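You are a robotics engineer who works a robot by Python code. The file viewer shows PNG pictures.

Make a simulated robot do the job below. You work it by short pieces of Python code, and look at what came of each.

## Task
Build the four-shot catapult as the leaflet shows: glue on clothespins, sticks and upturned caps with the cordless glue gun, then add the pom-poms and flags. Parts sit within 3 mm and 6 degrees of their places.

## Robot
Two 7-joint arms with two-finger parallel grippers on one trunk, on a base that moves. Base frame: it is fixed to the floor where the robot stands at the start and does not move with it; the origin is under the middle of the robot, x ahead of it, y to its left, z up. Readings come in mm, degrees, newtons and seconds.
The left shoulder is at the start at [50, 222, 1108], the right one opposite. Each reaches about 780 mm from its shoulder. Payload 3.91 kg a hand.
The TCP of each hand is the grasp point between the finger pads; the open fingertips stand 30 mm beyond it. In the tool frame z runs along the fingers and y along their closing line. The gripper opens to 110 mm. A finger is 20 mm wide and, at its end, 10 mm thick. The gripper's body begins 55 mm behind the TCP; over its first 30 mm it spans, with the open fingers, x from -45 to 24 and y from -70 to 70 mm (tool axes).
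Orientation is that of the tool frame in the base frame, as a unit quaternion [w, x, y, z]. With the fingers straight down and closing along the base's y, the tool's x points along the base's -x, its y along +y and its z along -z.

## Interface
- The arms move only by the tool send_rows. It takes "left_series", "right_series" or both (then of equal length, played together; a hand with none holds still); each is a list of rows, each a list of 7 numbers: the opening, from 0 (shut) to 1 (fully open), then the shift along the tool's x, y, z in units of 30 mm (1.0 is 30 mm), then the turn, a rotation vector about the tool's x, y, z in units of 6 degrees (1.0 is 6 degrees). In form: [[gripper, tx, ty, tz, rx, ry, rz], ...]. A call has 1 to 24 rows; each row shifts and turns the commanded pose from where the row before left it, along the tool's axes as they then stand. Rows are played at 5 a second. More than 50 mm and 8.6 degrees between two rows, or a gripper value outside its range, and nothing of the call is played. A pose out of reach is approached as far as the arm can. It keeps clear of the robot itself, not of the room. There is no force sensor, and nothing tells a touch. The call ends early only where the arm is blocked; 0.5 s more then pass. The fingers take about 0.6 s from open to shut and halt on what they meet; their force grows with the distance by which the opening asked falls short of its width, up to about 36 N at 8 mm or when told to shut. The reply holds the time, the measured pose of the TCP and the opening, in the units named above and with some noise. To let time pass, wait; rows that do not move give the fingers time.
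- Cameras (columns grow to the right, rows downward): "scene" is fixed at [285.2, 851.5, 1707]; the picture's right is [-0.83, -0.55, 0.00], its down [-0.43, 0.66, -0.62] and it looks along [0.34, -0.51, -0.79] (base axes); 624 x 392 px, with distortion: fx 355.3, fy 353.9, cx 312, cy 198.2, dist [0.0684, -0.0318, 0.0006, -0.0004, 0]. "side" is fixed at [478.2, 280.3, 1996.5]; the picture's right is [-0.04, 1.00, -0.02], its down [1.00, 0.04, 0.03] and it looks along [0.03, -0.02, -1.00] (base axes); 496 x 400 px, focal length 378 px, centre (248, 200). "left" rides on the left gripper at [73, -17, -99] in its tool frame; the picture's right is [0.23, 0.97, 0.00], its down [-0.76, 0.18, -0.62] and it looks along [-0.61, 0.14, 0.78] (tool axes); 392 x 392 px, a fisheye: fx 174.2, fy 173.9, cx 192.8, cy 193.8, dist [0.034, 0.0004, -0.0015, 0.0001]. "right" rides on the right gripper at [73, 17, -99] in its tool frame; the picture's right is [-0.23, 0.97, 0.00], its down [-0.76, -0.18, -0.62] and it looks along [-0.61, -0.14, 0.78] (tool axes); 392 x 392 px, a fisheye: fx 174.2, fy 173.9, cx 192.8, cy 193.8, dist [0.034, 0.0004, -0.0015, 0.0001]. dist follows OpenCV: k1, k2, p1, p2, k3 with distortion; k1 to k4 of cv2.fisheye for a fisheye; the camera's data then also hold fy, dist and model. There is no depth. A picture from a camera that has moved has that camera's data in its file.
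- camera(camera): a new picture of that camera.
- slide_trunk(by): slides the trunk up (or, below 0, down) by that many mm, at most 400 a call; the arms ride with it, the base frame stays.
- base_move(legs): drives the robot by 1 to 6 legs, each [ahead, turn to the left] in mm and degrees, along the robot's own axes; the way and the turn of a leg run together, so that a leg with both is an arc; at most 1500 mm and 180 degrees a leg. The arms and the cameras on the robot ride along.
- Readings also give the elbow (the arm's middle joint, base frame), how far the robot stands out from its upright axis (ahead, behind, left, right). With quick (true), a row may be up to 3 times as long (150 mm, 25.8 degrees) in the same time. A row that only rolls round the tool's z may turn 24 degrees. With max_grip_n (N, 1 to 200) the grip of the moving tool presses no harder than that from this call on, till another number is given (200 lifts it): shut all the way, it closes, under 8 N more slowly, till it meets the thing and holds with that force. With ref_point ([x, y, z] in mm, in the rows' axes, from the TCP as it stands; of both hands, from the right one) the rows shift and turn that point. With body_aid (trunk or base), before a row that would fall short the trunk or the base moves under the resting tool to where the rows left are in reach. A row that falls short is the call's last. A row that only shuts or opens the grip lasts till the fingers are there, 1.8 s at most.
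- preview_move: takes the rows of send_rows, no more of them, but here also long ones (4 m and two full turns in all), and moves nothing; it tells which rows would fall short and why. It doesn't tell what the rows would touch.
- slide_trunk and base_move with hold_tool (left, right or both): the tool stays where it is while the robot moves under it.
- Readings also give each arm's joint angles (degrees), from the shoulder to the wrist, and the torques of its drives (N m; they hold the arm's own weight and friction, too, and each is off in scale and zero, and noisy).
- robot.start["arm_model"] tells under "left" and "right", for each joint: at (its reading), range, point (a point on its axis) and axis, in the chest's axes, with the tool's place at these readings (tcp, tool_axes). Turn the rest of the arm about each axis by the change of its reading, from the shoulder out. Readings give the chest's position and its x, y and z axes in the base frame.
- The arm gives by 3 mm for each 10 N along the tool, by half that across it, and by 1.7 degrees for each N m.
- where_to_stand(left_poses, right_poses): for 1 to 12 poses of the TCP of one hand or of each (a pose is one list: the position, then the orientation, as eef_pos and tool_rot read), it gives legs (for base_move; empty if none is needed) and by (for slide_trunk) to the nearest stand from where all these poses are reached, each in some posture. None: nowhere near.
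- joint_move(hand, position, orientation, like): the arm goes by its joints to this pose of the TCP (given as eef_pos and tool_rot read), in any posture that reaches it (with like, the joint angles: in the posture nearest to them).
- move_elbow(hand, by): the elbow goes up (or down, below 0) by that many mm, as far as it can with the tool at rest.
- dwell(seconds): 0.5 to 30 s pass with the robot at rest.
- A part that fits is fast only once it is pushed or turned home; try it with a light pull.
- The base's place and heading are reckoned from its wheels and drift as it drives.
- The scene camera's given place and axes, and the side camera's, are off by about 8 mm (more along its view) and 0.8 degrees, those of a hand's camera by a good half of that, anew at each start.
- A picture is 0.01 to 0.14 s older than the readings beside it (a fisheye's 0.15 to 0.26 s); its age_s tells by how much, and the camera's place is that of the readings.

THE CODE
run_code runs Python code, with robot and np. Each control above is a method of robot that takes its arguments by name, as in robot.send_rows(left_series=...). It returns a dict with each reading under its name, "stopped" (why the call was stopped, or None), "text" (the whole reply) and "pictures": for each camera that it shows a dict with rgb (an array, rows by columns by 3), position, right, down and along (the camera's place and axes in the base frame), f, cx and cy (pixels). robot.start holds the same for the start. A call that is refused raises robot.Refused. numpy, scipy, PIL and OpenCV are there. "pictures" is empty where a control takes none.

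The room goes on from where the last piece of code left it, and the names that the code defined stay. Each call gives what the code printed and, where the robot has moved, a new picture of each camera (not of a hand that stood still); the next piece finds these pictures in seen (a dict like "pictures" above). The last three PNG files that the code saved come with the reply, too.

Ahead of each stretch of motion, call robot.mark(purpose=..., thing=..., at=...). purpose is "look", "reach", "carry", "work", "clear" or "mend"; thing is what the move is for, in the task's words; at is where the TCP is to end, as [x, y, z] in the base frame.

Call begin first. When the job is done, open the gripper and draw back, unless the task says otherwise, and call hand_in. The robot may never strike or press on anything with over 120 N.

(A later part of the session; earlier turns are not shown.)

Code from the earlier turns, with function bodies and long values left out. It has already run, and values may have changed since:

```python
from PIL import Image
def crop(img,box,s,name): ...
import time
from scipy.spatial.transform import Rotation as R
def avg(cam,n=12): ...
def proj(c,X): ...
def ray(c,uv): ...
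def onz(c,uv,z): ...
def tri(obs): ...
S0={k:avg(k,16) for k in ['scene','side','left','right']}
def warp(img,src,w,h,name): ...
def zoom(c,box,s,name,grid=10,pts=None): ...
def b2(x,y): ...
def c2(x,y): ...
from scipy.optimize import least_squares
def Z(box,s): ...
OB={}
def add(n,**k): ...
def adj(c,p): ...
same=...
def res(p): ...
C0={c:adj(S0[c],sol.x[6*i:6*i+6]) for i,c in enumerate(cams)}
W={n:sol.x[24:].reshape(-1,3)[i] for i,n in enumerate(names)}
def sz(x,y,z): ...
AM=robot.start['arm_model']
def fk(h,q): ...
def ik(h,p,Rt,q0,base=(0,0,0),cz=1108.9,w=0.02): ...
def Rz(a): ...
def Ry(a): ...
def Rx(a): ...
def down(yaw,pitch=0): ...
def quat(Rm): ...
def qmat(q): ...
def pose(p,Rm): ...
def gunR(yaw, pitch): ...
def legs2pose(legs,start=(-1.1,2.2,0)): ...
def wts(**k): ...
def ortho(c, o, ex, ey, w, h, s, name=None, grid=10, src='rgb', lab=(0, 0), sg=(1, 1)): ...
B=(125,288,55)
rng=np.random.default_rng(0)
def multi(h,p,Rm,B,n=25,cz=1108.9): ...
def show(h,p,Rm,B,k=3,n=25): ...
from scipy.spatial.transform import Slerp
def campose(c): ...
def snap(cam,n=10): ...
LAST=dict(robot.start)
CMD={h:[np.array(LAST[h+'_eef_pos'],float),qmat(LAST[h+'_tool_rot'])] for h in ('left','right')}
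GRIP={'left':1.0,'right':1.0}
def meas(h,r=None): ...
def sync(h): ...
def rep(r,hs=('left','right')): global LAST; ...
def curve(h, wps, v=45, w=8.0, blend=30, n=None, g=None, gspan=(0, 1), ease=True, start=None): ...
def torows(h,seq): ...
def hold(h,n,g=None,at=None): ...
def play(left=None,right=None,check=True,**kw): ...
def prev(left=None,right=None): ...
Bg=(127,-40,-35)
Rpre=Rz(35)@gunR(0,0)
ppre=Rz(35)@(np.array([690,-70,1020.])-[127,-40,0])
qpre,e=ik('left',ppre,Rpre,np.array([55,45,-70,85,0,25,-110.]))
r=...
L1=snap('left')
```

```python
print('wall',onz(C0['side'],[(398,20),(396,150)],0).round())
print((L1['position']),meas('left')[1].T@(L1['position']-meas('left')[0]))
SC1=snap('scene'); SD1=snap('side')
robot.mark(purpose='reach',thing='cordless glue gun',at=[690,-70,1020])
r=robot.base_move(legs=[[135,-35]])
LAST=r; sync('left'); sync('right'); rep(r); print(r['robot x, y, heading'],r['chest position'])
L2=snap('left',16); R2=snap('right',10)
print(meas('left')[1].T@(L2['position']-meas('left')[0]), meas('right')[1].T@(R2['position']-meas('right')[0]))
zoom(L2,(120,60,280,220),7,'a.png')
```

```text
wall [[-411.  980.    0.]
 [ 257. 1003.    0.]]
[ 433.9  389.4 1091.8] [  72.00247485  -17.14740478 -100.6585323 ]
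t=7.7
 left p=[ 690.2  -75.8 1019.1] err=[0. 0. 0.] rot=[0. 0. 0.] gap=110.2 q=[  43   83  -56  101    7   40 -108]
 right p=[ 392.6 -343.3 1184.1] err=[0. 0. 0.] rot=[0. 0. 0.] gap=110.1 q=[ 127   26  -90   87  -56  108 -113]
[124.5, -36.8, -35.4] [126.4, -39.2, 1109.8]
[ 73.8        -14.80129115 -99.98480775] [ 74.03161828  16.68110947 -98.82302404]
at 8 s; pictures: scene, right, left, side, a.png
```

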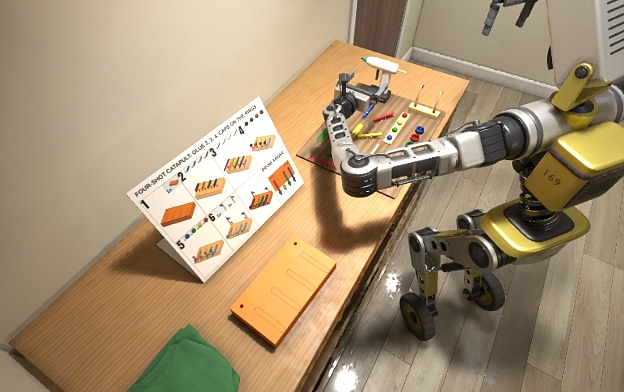

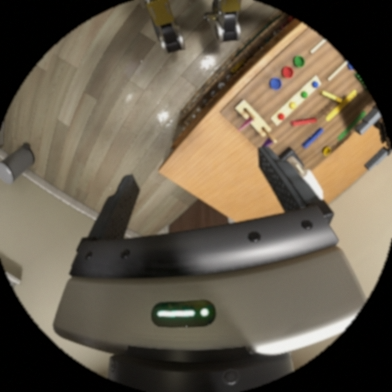

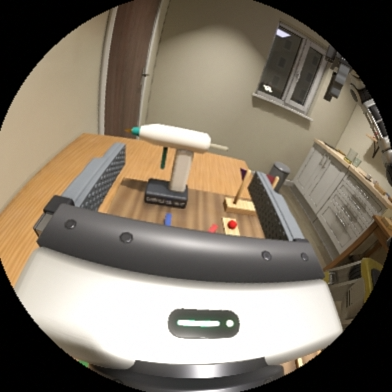

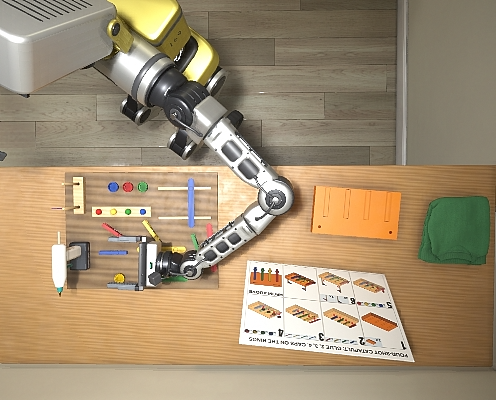

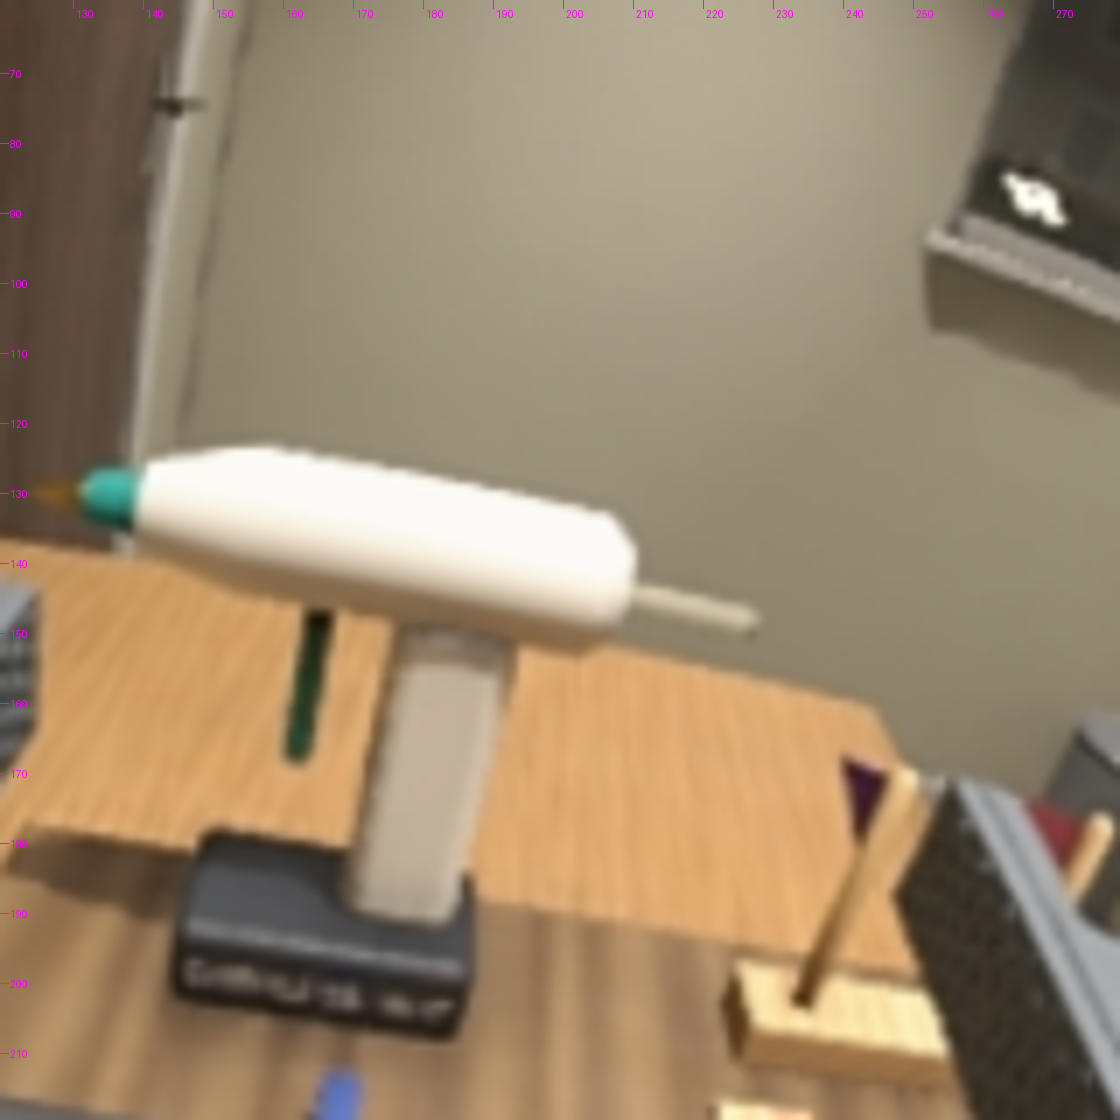

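```python
zl=Z((120,60),7)
for n,uv in {'nozzle':zl(30,494),'gluestick':zl(758,622),'trigtip':zl(297,760),'hole_pu':zl(803,1000),'top_pu':zl(905,775)}.items():
    d=ray(L2,uv)[0]; t=(W[n][1]-L2['position'][1])/d[1]; print(n,(L2['position']+t*d).round(1),W[n].round(1))
# keep the commanded pose exact: it only rode along with the base
Bnow=np.array([125.5,-38,-35.4])
CMD['left']=[Rz(Bnow[2])@ppre+[Bnow[0],Bnow[1],0],Rz(Bnow[2])@Rpre]; print(CMD['left'][0],meas('left')[0])
gy=1.7
robot.mark(purpose='reach',thing='cordless glue gun',at=[695,-175,938])
s=curve('left',[((693,-125,960),gunR(gy,0)),((695,-175,938),None)],v=35,g=0.85)
prev(left=s); play(left=s)
L3=snap('left',16); L3['cmd']=list(CMD['left']); L2['cmd']=[Rz(Bnow[2])@ppre+[Bnow[0],Bnow[1],0],Rz(Bnow[2])@Rpre]
zoom(L3,(60,20,320,260),4.5,'a.png')
```

```text
nozzle [ 796.1 -246.8  988.4] [ 795.7 -246.8  980. ]
gluestick [ 617.8 -251.6  990.2] [ 616.3 -251.6  983.9]
trigtip [ 722.2 -242.3  930.9] [ 719.9 -242.3  922.3]
hole_pu [ 560.4 -253.3  874.4] [ 556.  -253.3  867.9]
top_pu [ 559.9 -258.1  955.1] [ 557.6 -258.1  949.7]
[ 688.27684228  -71.92971847 1020.        ] [ 690.2  -75.8 1019.1]
every row is in reach
t=9.2
 left p=[ 695.1 -179.5  937.2] err=[ 0.1 -4.5 -0.8] rot=[-0.2 -0.   0.1] gap=93.9 q=[  43   61  -59   91    0   29 -114]
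at 9 s; pictures: scene, left, side, a.png
```

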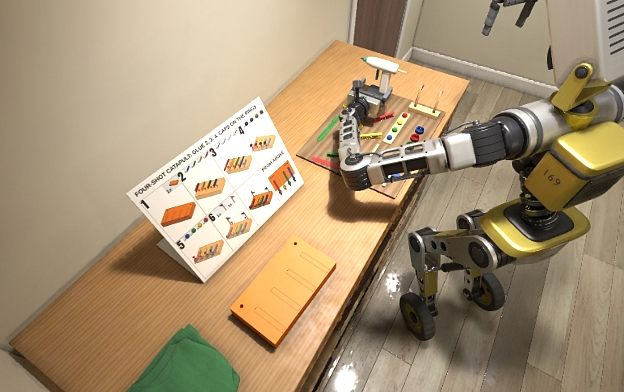

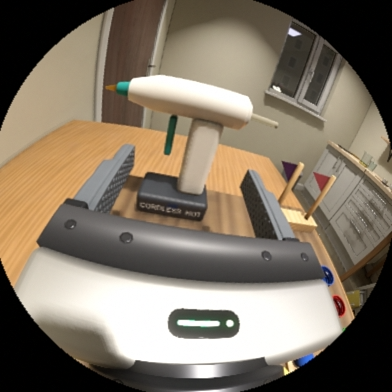

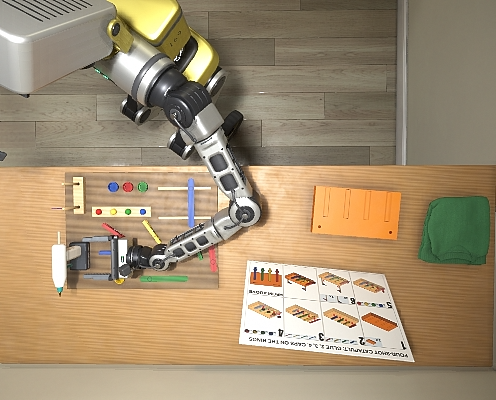

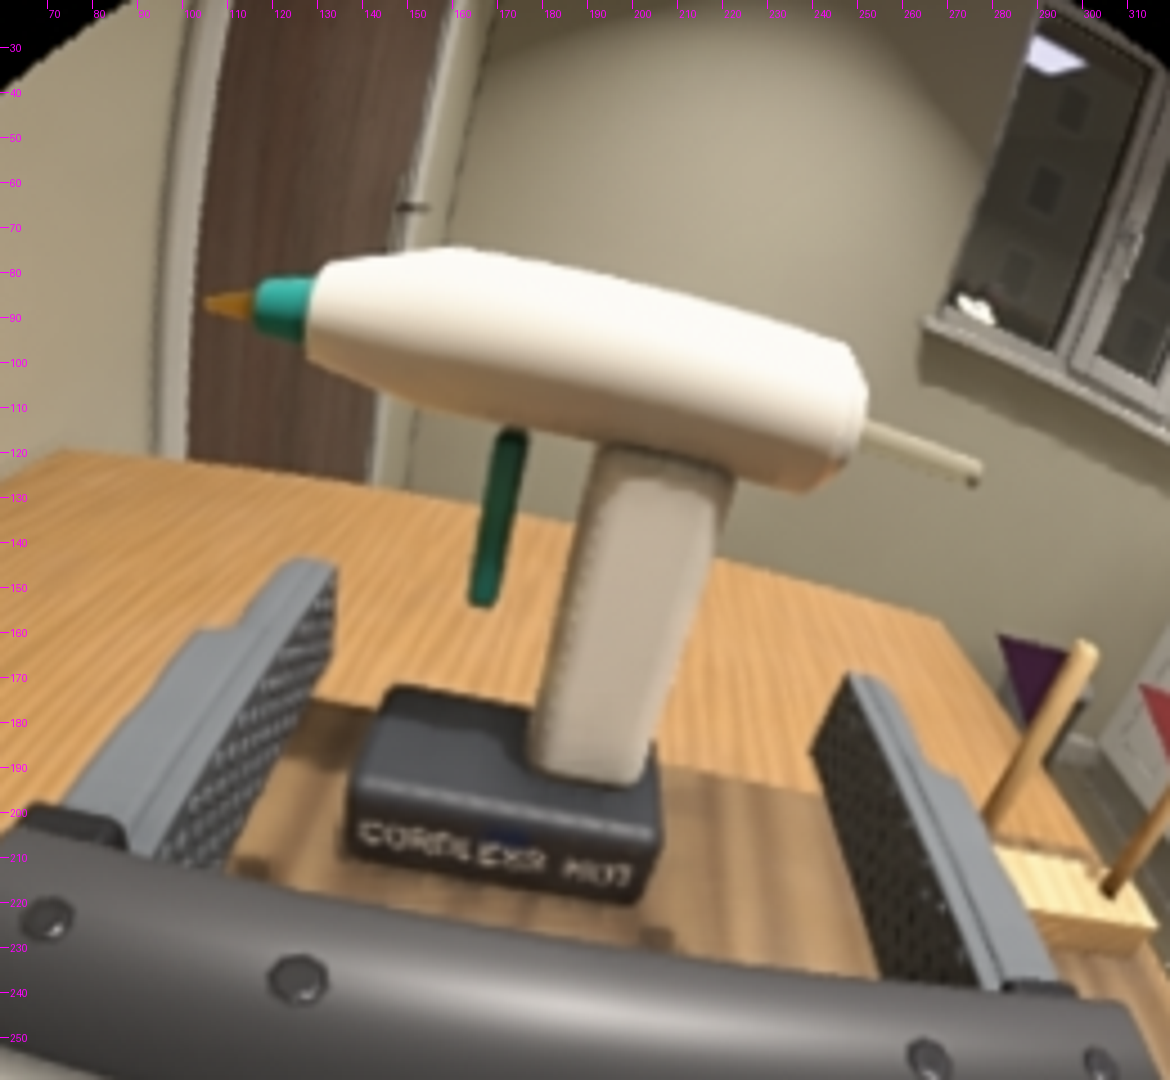

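```python
def nomount(h):
    sgn=-1 if h=='left' else 1
    p=np.array([73,17*sgn,-99.]); al=np.array([-0.607,-0.1415*sgn,0.782]); al/=np.linalg.norm(al)
    rt=np.array([-0.227*sgn,0.974,0]); rt-=al*(rt@al); rt/=np.linalg.norm(rt); dn=np.cross(al,rt)
    return p,np.stack([rt,dn,al],1)
MP={'left':np.zeros(6),'right':np.zeros(6)}
def hcam(c,pose_=None,mp=None):
    h=c['cam']; p,Rm=nomount(h); mp=MP[h] if mp is None else mp
    p=p+mp[:3]; Rm=R.from_rotvec(np.radians(mp[3:])).as_matrix()@Rm
    pt,Rt=pose_ if pose_ is not None else c['cmd']
    c=dict(c); c['position']=pt+Rt@p; c['right'],c['down'],c['along']=(Rt@Rm).T; return c
ID=(np.zeros(3),np.eye(3))
def tips(gap,z=30,w=10): return np.array([[sx*w,sy*gap/2,z] for sy in (-1,1) for sx in (1,-1)])
ct=hcam(L3,ID)
print(proj(ct,tips(93.9)).round(1))
z3=Z((60,20),4.5); print([np.round(z3(*a),1) for a in [(336,568),(333,655),(850,674),(811,752)]])
a=zoom(L3,(105,130,150,185),14,None,pts=proj(ct,tips(93.9))); b=zoom(L3,(230,155,275,210),14,None,pts=proj(ct,tips(93.9)))
def hcat(ims,name):
    o=Image.new('RGB',(sum(i.width for i in ims),max(i.height for i in ims))); x=0
    for i in ims: o.paste(i,(x,0)); x+=i.width
    o.save(name)
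hcat([a,b],'a.png')
off=np.array([1,-4.2,-0.8]); 
L2['cmd']=[L2['cmd'][0]+off,L2['cmd'][1]]; L3['cmd']=[L3['cmd'][0]+off,L3['cmd'][1]]; CMD['left'][0]=CMD['left'][0]+off
for n,(u2,u3) in {'nozzle':(zl(30,494),z3(204,304)),'gluestick':(zl(758,622),z3(980,474)),'trigtip':(zl(297,760),z3(482,602)),'hole_pu':(zl(803,1000),z3(983,822)),'top_pu':(zl(905,775),z3(1087,648))}.items():
    X,e=tri([(hcam(L2),np.array(u2)),(hcam(L3),np.array(u3))]); print(n,X.round(1),e,W[n].round(1))
```

```text
[[139.4 147.6]
 [138.  168.1]
 [247.2 169.9]
 [239.  187.6]]
[array([134.2, 145.7]), array([133.5, 165.1]), array([248.4, 169.3]), array([239.7, 186.6])]
nozzle [ 798.  -249.5  987.1] [array([-0.01,  0.01]), array([ 0.02, -0.01])] [ 795.7 -246.8  980. ]
gluestick [ 617.6 -256.6  987.7] [array([0.1 , 0.15]), array([-0.15, -0.25])] [ 616.3 -251.6  983.9]
trigtip [ 724.3 -251.6  925.1] [array([-0.14,  0.01]), array([ 0.24, -0.01])] [ 719.9 -242.3  922.3]
hole_pu [ 576.2 -234.2  897.1] [array([-0.26, -3.14]), array([0.29, 4.85])] [ 556.  -253.3  867.9]
top_pu [ 561.  -259.6  953.7] [array([0.04, 0.16]), array([-0.05, -0.25])] [ 557.6 -258.1  949.7]
at 9 s; pictures: a.png
```

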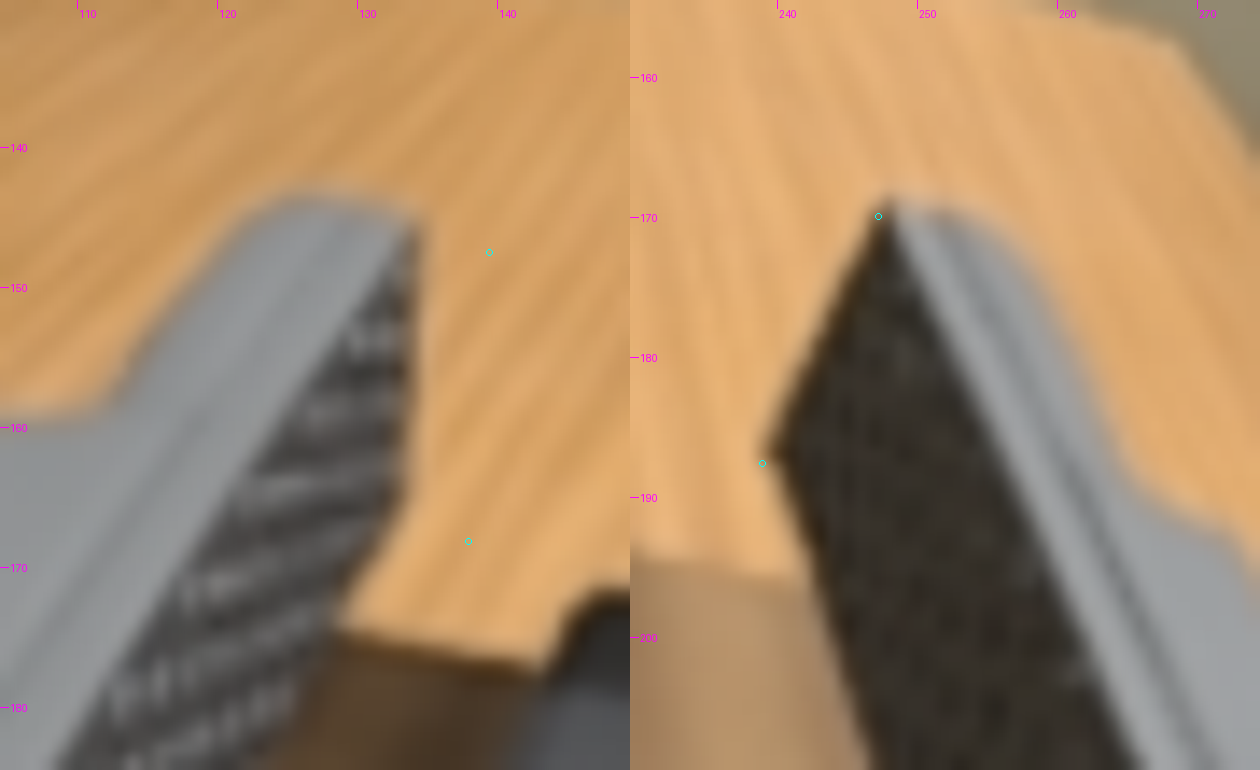

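```python
a=zoom(L2,(100,130,145,185),12,None,pts=proj(ct,tips(110.2))); b=zoom(L2,(235,155,280,210),12,None,pts=proj(ct,tips(110.2)))
hcat([a,b],'a.png')
zoom(L1,(110,90,290,240),7,'b.png')
zoom(L2,(190,160,290,245),10,'c.png')
```

```text
at 9 s; pictures: a.png, b.png, c.png
```

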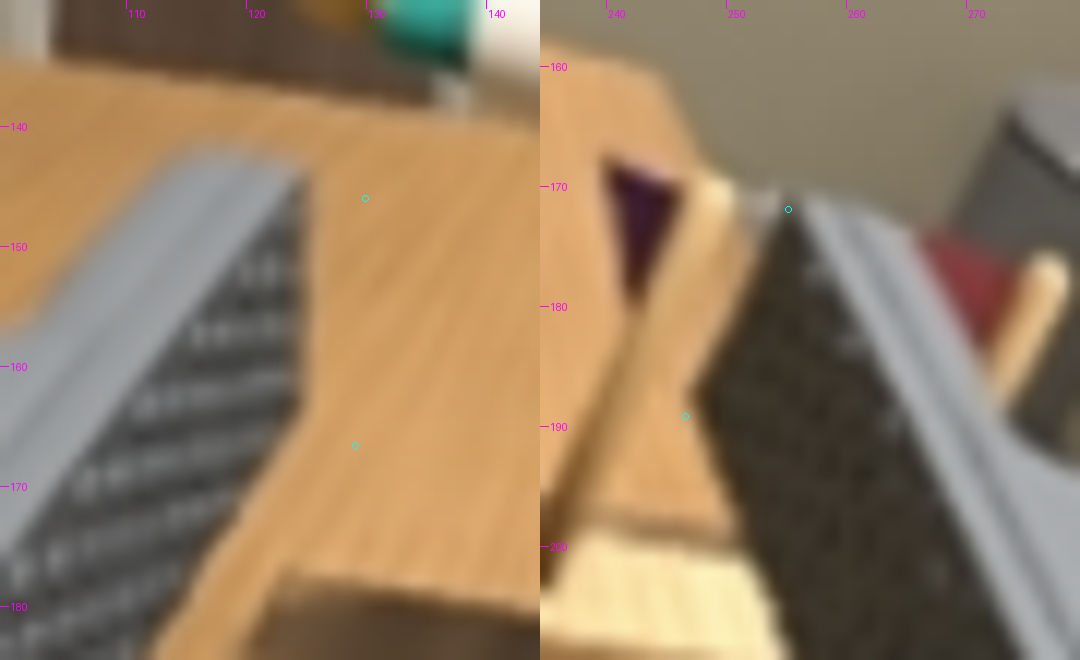

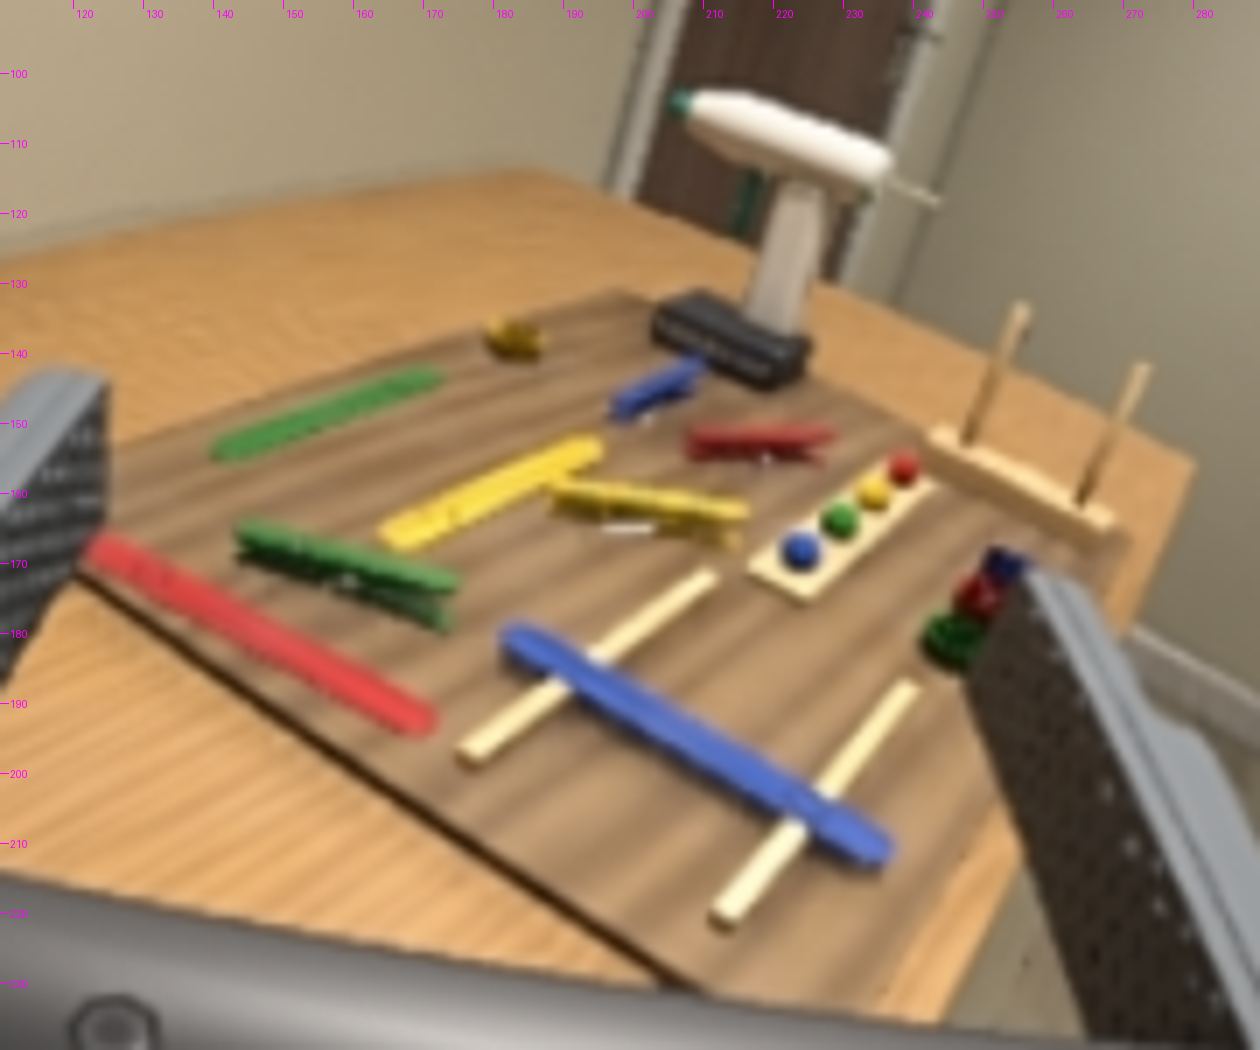

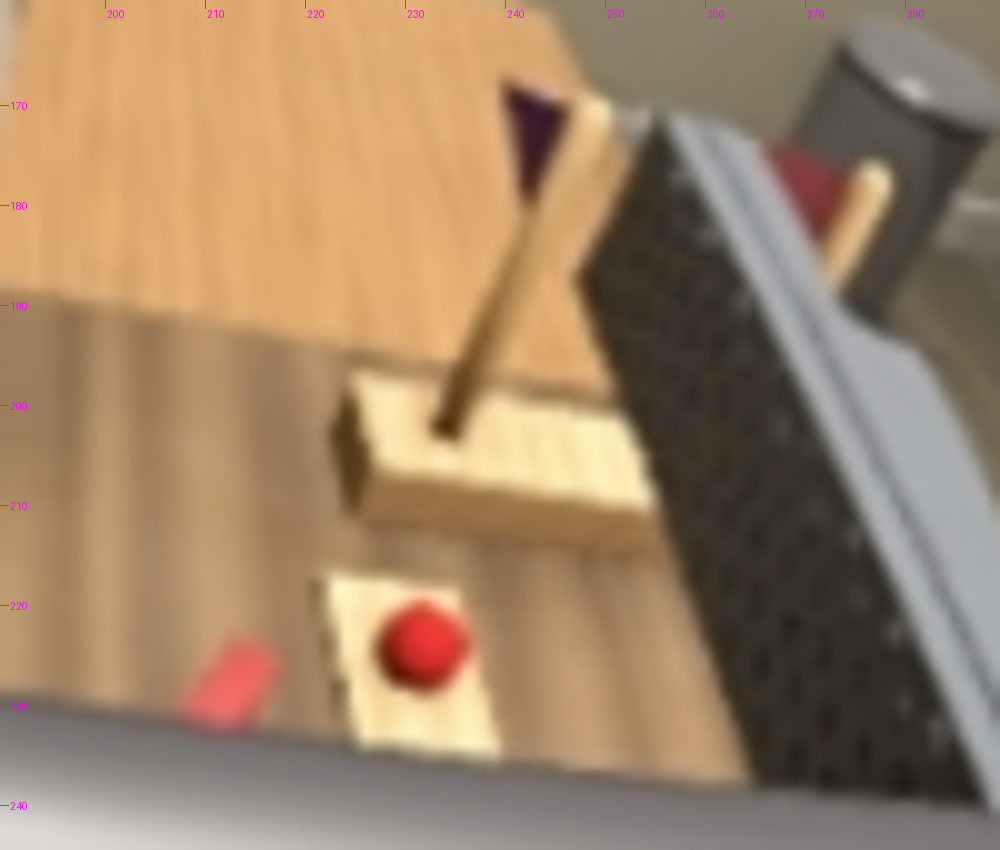

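```python
VIEW={}
def addview(n,c,frame,cmd=None,cam=None):
    c=dict(c); c['frame']=frame
    if cam: c['cam']=cam
    if cmd is not None: c['cmd']=[np.array(cmd[0]),np.array(cmd[1])]
    VIEW[n]=c
addview('scene',S0['scene'],0,cam='scene'); addview('side',S0['side'],0,cam='side')
addview('left',S0['left'],0,([370.6,241.4,1171],qmat(robot.start['left_tool_rot'])),'left')
addview('right',S0['right'],0,([393.4,-91.6,1184.2],qmat(robot.start['right_tool_rot'])),'right')
addview('L1',L1,0,(ppre+[0,-.6,0],Rpre)); addview('L2',L2,1); addview('L3',L3,1)
z1=Z((110,90),7); z2c=Z((190,160),10)
add('nozzle',L2=zl(30,494),L3=z3(204,304)); add('gluestick',L2=zl(758,622),L3=z3(980,474),L1=z1(941,204)); add('trigtip',L2=zl(297,760),L3=z3(482,602),L1=z1(742,233))
add('top_pu',L2=z2c(594,108),L3=z3(1087,648),L1=z1(1022,307)); add('hole_pu',L2=z2c(445,432),L1=z1(967,442)); add('top_pk',L2=z2c(876,170),L1=z1(1145,367)); add('hole_pk',L1=z1(1083,502),L3=z3(1108,891))
add('rpom',L1=z1(903,468),L2=z2c(423,646)); add('ypom',L1=z1(874,493)); add('gpom',L1=z1(840,520)); add('bpom',L1=z1(801,551))
add('rail1a',L1=z1(912,683)); add('rail1b',L1=z1(723,913)); add('rail2a',L1=z1(712,573)); add('rail2b',L1=z1(467,749)); add('tray FR',L1=z1(618,289)); add('tray NR',L1=z1(1130,538))
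TIP={'left':[(93.9,[(134.3,145.0),(133.4,165.0),(247.9,168.8),(239.4,186.6)]),(110.2,[(125.2,143.6),(124.7,163.2),(255.6,170.8),(247.3,187.1)])],'right':[]}
FR={0:np.zeros(3)}; FX={'scene':np.zeros(6),'side':np.zeros(6)}; FG=np.array([2.5,0,0.]); VD={}
PIV=np.array([600,200,0.])
def toframe(c,f):  # from the frame f of the readings to the common frame
    c=dict(c); Rm=Rz(f[2]); c['position']=Rm@(c['position']-PIV)+PIV+[f[0],f[1],0]
    for k in ('right','down','along'): c[k]=Rm@c[k]
    return c
def getcam(n,mp=None,fx=None,fr=None,vd=None):
    c=VIEW[n]; mp=mp or MP; fx=fx or FX; fr=fr or FR; vd=vd or VD
    if c['cam'] in fx: return adj(c,fx[c['cam']])
    d=vd.get(n,np.zeros(6)); p,Rm=c['cmd']
    return toframe(hcam(c,(p+d[:3],R.from_rotvec(np.radians(d[3:])).as_matrix()@Rm),mp[c['cam']]),fr.get(c['frame'],np.zeros(3)))
EXTRA=[]
def BA(ref=0,sig=(0.7,0.15),verbose=True):
    global FG
    hv=[n for n in VIEW if VIEW[n]['cam'] not in FX]; frs=sorted({VIEW[n]['frame'] for n in hv}-{ref}); names=[n for n in OB if len(OB[n])>=2]
    X0=[W[n] if n in W else tri([(getcam(c),np.array(uv)) for c,uv in OB[n].items()])[0] for n in names]
    p0=np.concatenate([MP['left'],MP['right'],FX['scene'],FX['side'],FG]+[FR.get(f,np.zeros(3)) for f in frs]+[VD.get(n,np.zeros(6)) for n in hv]+X0)
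    byv={v:([i for i,n in enumerate(names) if v in OB[n]],np.array([OB[n][v] for n in names if v in OB[n]])) for v in VIEW}
    def un(p):
        mp={'left':p[:6],'right':p[6:12]}; fx={'scene':p[12:18],'side':p[18:24]}; fg=p[24:27]; k=27; fr={ref:np.zeros(3)}
        for f in frs: fr[f]=p[k:k+3]; k+=3
        vd={}
        for n in hv: vd[n]=p[k:k+6]; k+=6
        return mp,fx,fg,fr,vd,p[k:].reshape(-1,3)
    def res(p,show=False):
        mp,fx,fg,fr,vd,X=un(p); r=[]
        for v,(ii,uv) in byv.items():
            if len(ii)==0: continue
            e=proj(getcam(v,mp,fx,fr,vd),X[ii])-uv; r.append(e.ravel()/0.4)
            if show: print(v,len(ii),'rms %.2f'%np.sqrt((e**2).mean()),[(names[i],a.round(1)) for i,a in zip(ii,e) if np.abs(a).max()>1.0])
        for h in TIP:
            if not TIP[h]: continue
            c=hcam(VIEW[h],ID,mp[h])
            for g,uv in TIP[h]:
                e=proj(c,tips(g+2*fg[0],30+fg[1],10+fg[2]))-np.array(uv); r.append(e.ravel()/0.5)
                if show: print('tips',h,e.round(1).ravel())
        r.append(fg/[3,.5,1])
        for h in mp: r.append(mp[h]/([3]*3+[.45]*3))
        for h in fx: r.append(fx[h]/([8]*3+[.8]*3))
        for f in frs: r.append(fr[f]/[8,8,.7])
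        for n in hv: r.append(vd[n]/([sig[0]]*3+[sig[1]]*3))
        P_=dict(zip(names,X))
        for g in same:
            z=np.array([P_[n][2] for n in g if n in P_])
            if len(z)>1: r.append((z-z.mean())/0.3)
        for f in EXTRA: r.append(np.atleast_1d(f(P_)))
        return np.concatenate(r)
    s=least_squares(res,p0,loss='soft_l1',f_scale=1.5,max_nfev=40)
    mp,fx,fg,fr,vd,X=un(s.x); MP.update(mp); FX.update(fx); FG=fg; FR.update(fr); VD.update(vd); W.update(dict(zip(names,X)))
    if verbose:
        res(s.x,True); print('MP',{k:v.round(2) for k,v in MP.items()},'\nFX',{k:v.round(2) for k,v in FX.items()},'\nFG',FG.round(2),'FR',{k:v.round(2) for k,v in FR.items()})
        print('VD',{k:v.round(1) for k,v in VD.items()})
    return s
np.set_printoptions(suppress=True,linewidth=180)
t0=time.time(); s=BA(ref=1); print(time.time()-t0)
for n in ['nozzle','gluestick','trigtip','tray FL','tray NR','bc_NR','top_pu']: print(n,W[n].round(1))
c=getcam('L3'); ax=W['nozzle']-W['gluestick']; ax/=np.linalg.norm(ax); print('axis',ax,np.degrees(np.arctan2(ax[1],ax[0])))
ax[2]=0; o=W['nozzle'].copy(); o[2]=1020; o-=ax*200
ortho(c,o,ax,(0,0,-1),210,190,5.5,'a.png',lab=(-200,1020),sg=(1,-1))
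```

```text
scene 27 rms 0.25 []
side 31 rms 0.17 []
left 26 rms 0.21 []
right 18 rms 0.17 []
L1 16 rms 0.23 []
L2 7 rms 0.17 []
L3 5 rms 0.09 []
tips left [ 0.2 -0.1 -0.  -0.1 -0.3  0.   0.1 -0.6]
tips left [-0.1 -0.2 -0.1  0.1  0.1  0.1 -0.   0.6]
MP {'left': array([-1.15,  2.95,  1.07,  0.32, -0.46, -0.14]), 'right': array([ 1.75,  0.32, -1.69,  0.01, -0.22,  0.07])} 
FX {'scene': array([ 0.01, -3.15,  8.53,  0.72,  0.45, -0.11]), 'side': array([-3.14, -2.59,  3.59,  0.15, -0.3 , -0.09])} 
FG [ 1.8  -0.08 -0.41] FR {0: array([-1.56, -3.53, -0.08]), 1: array([0., 0., 0.])}
VD {'left': array([ 0.3, -0. , -0.1, -0. , -0. , -0. ]), 'right': array([-0.1,  0. ,  0.1, -0. , -0. , -0. ]), 'L1': array([-0.2, -0. , -0.1,  0. ,  0.1,  0.1]), 'L2': array([-0. , -0. ,  0.2, -0. , -0. , -0. ]), 'L3': array([ 0.1,  0.1, -0.2,  0. ,  0.1,  0. ])}
8.659846544265747
nozzle [ 796.2 -249.9  983.9]
gluestick [ 617.1 -255.   985.6]
trigtip [ 721.8 -246.   925.2]
tray FL [795.9 172.4 845. ]
tray NR [ 455.  -311.2  845. ]
bc_NR [468.8 455.5 875.7]
top_pu [ 558.6 -261.4  951. ]
axis [ 0.99954492  0.02873197 -0.00918799] 1.646516616054534
at 9 s; pictures: a.png
```

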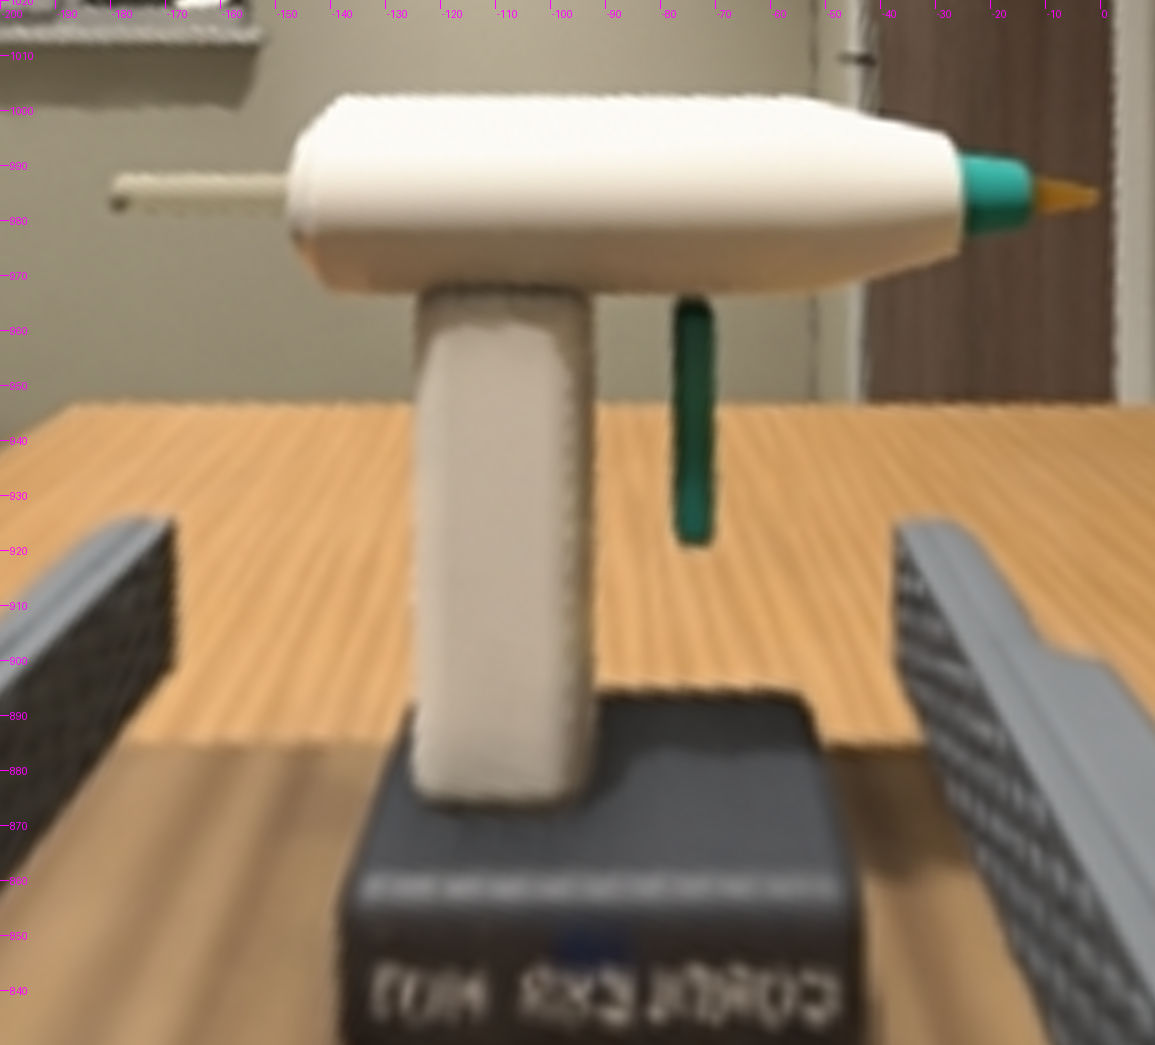

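```python
gy=1.65; axh=Rz(gy)@np.array([1.,0,0])
pg=W['nozzle']-97.4*axh; pg[2]=938; print(pg)
GUNPICK=(pg.copy(),gunR(gy,0))
robot.mark(purpose='reach',thing='cordless glue gun',at=[float(a) for a in pg])
s=curve('left',[(pg,gunR(gy,0))],v=25,g=66/110,gspan=(0.3,1))
play(left=s)
L4=snap('left',12); L4['cmd']=list(CMD['left'])
def gunview(c,name=None,s=7):
    return ortho(hcam(c,ID),(75,45,0),(0,-1,0),(-1,0,0),155,110,s,name,lab=(45,75),sg=(-1,-1))
gunview(L4,'a.png')
```

```text
[ 698.88328592 -252.66574411  938.        ]
t=10.5
 left p=[ 696.1 -251.8  939.8] err=[-2.8  0.9  1.8] rot=[-0.1  0.3  0. ] gap=65.9 q=[  51   49  -64   83   -6   24 -109]
at 10 s; pictures: scene, left, side, a.png
```

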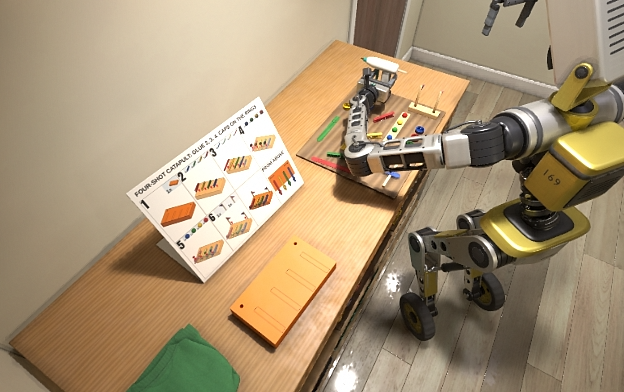

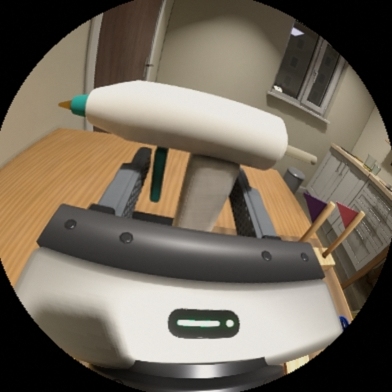

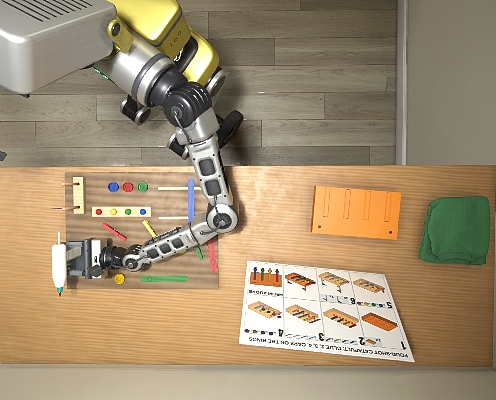

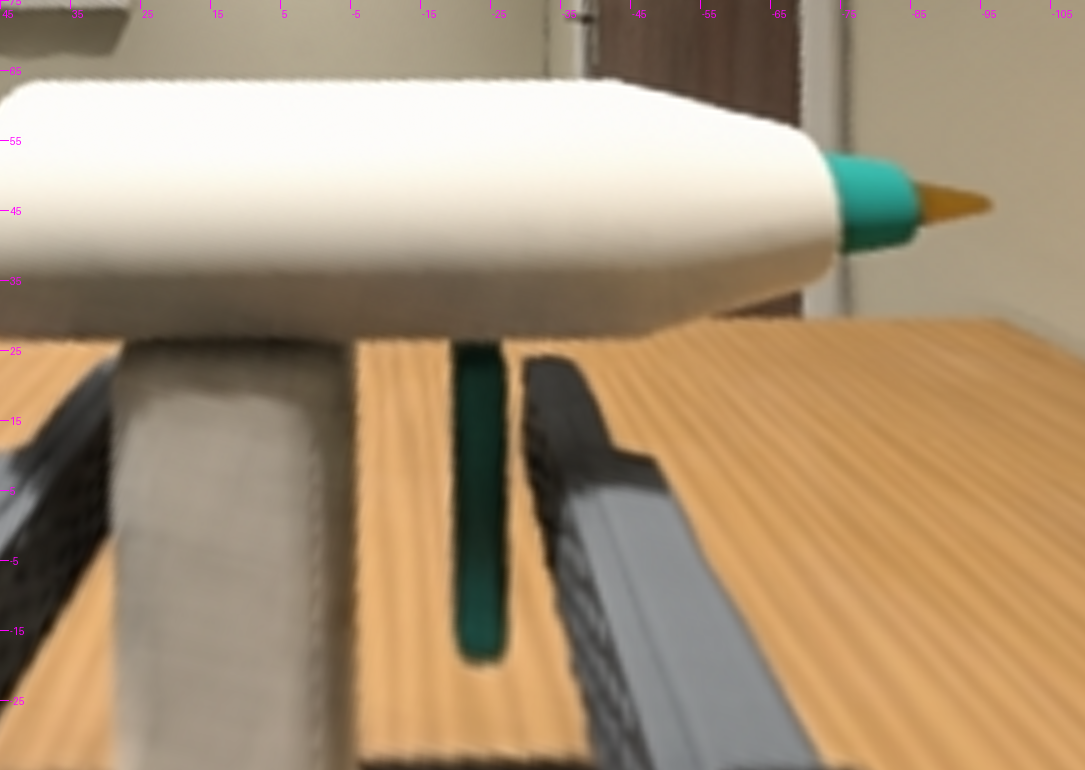

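```python
robot.mark(purpose='reach',thing='cordless glue gun',at=[float(a) for a in pg])
play(left=hold('left',4,50/110),max_grip_n=8)
L5=snap('left',12); L5['cmd']=list(CMD['left']); gunview(L5,'a.png'); print(LAST['left_joint torques'])
```

```text
t=12.9
 left p=[ 696.2 -251.7  939.5] err=[-2.7  1.   1.5] rot=[ 0.1  0.3 -0. ] gap=50.0 q=[  51   49  -64   83   -6   24 -109]
[11.25, 3.28, 5.79, 2.58, 0.39, 0.4, -0.06]
at 13 s; pictures: scene, left, side, a.png
```

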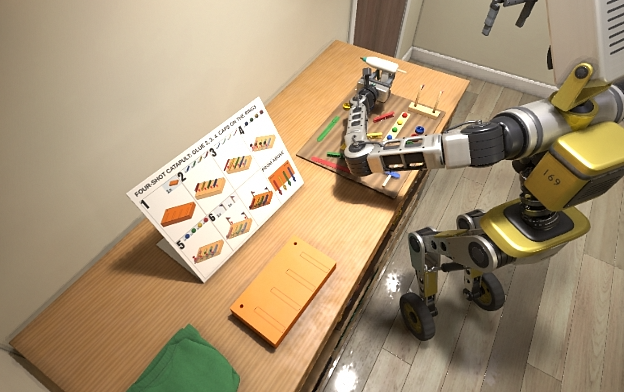

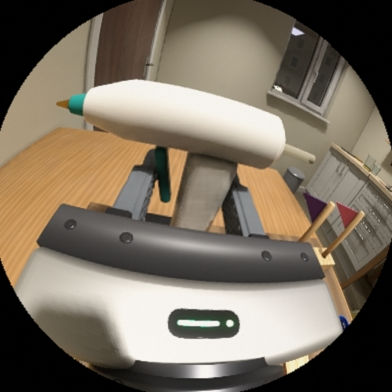

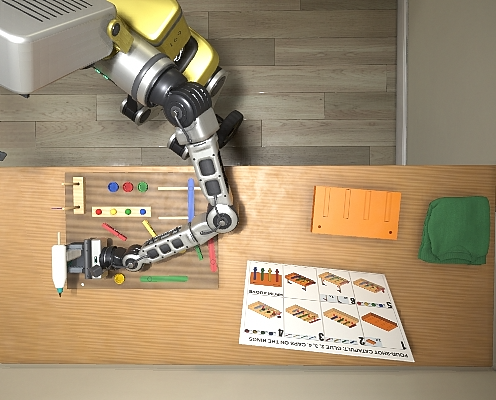

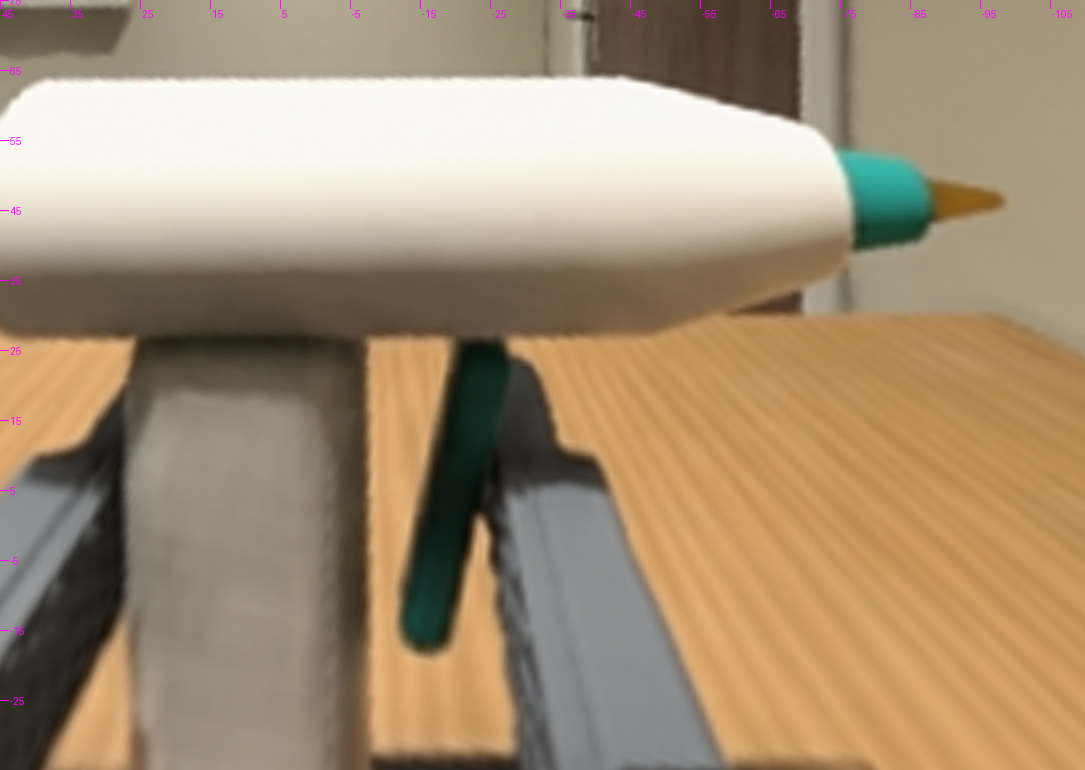

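```python
old=seen['side']
robot.mark(purpose='mend',thing='cordless glue gun',at=[float(a) for a in pg])
play(left=hold('left',1,64/110))
SD2=snap('side',6); SC2=snap('scene',6); L6=snap('left',6); L6['cmd']=list(CMD['left'])
hcat([zoom(SD1,(45,255,105,305),9,None),zoom(old,(45,255,105,305),9,None),zoom(SD2,(45,255,105,305),9,None)],'a.png')
hcat([zoom(SC1,(335,50,395,110),10,None),zoom(SC2,(335,50,395,110),10,None)],'b.png')
hcat([zoom(L4,(40,80,160,230),4.5,None),zoom(L5,(40,80,160,230),4.5,None),zoom(L6,(40,80,160,230),4.5,None)],'c.png')
```

```text
t=13.5
 left p=[ 696.2 -251.7  939.5] err=[-2.7  1.   1.5] rot=[0.1 0.4 0. ] gap=64.2 q=[  51   49  -64   83   -6   24 -109]
at 14 s; pictures: scene, left, side, a.png, b.png, c.png
```

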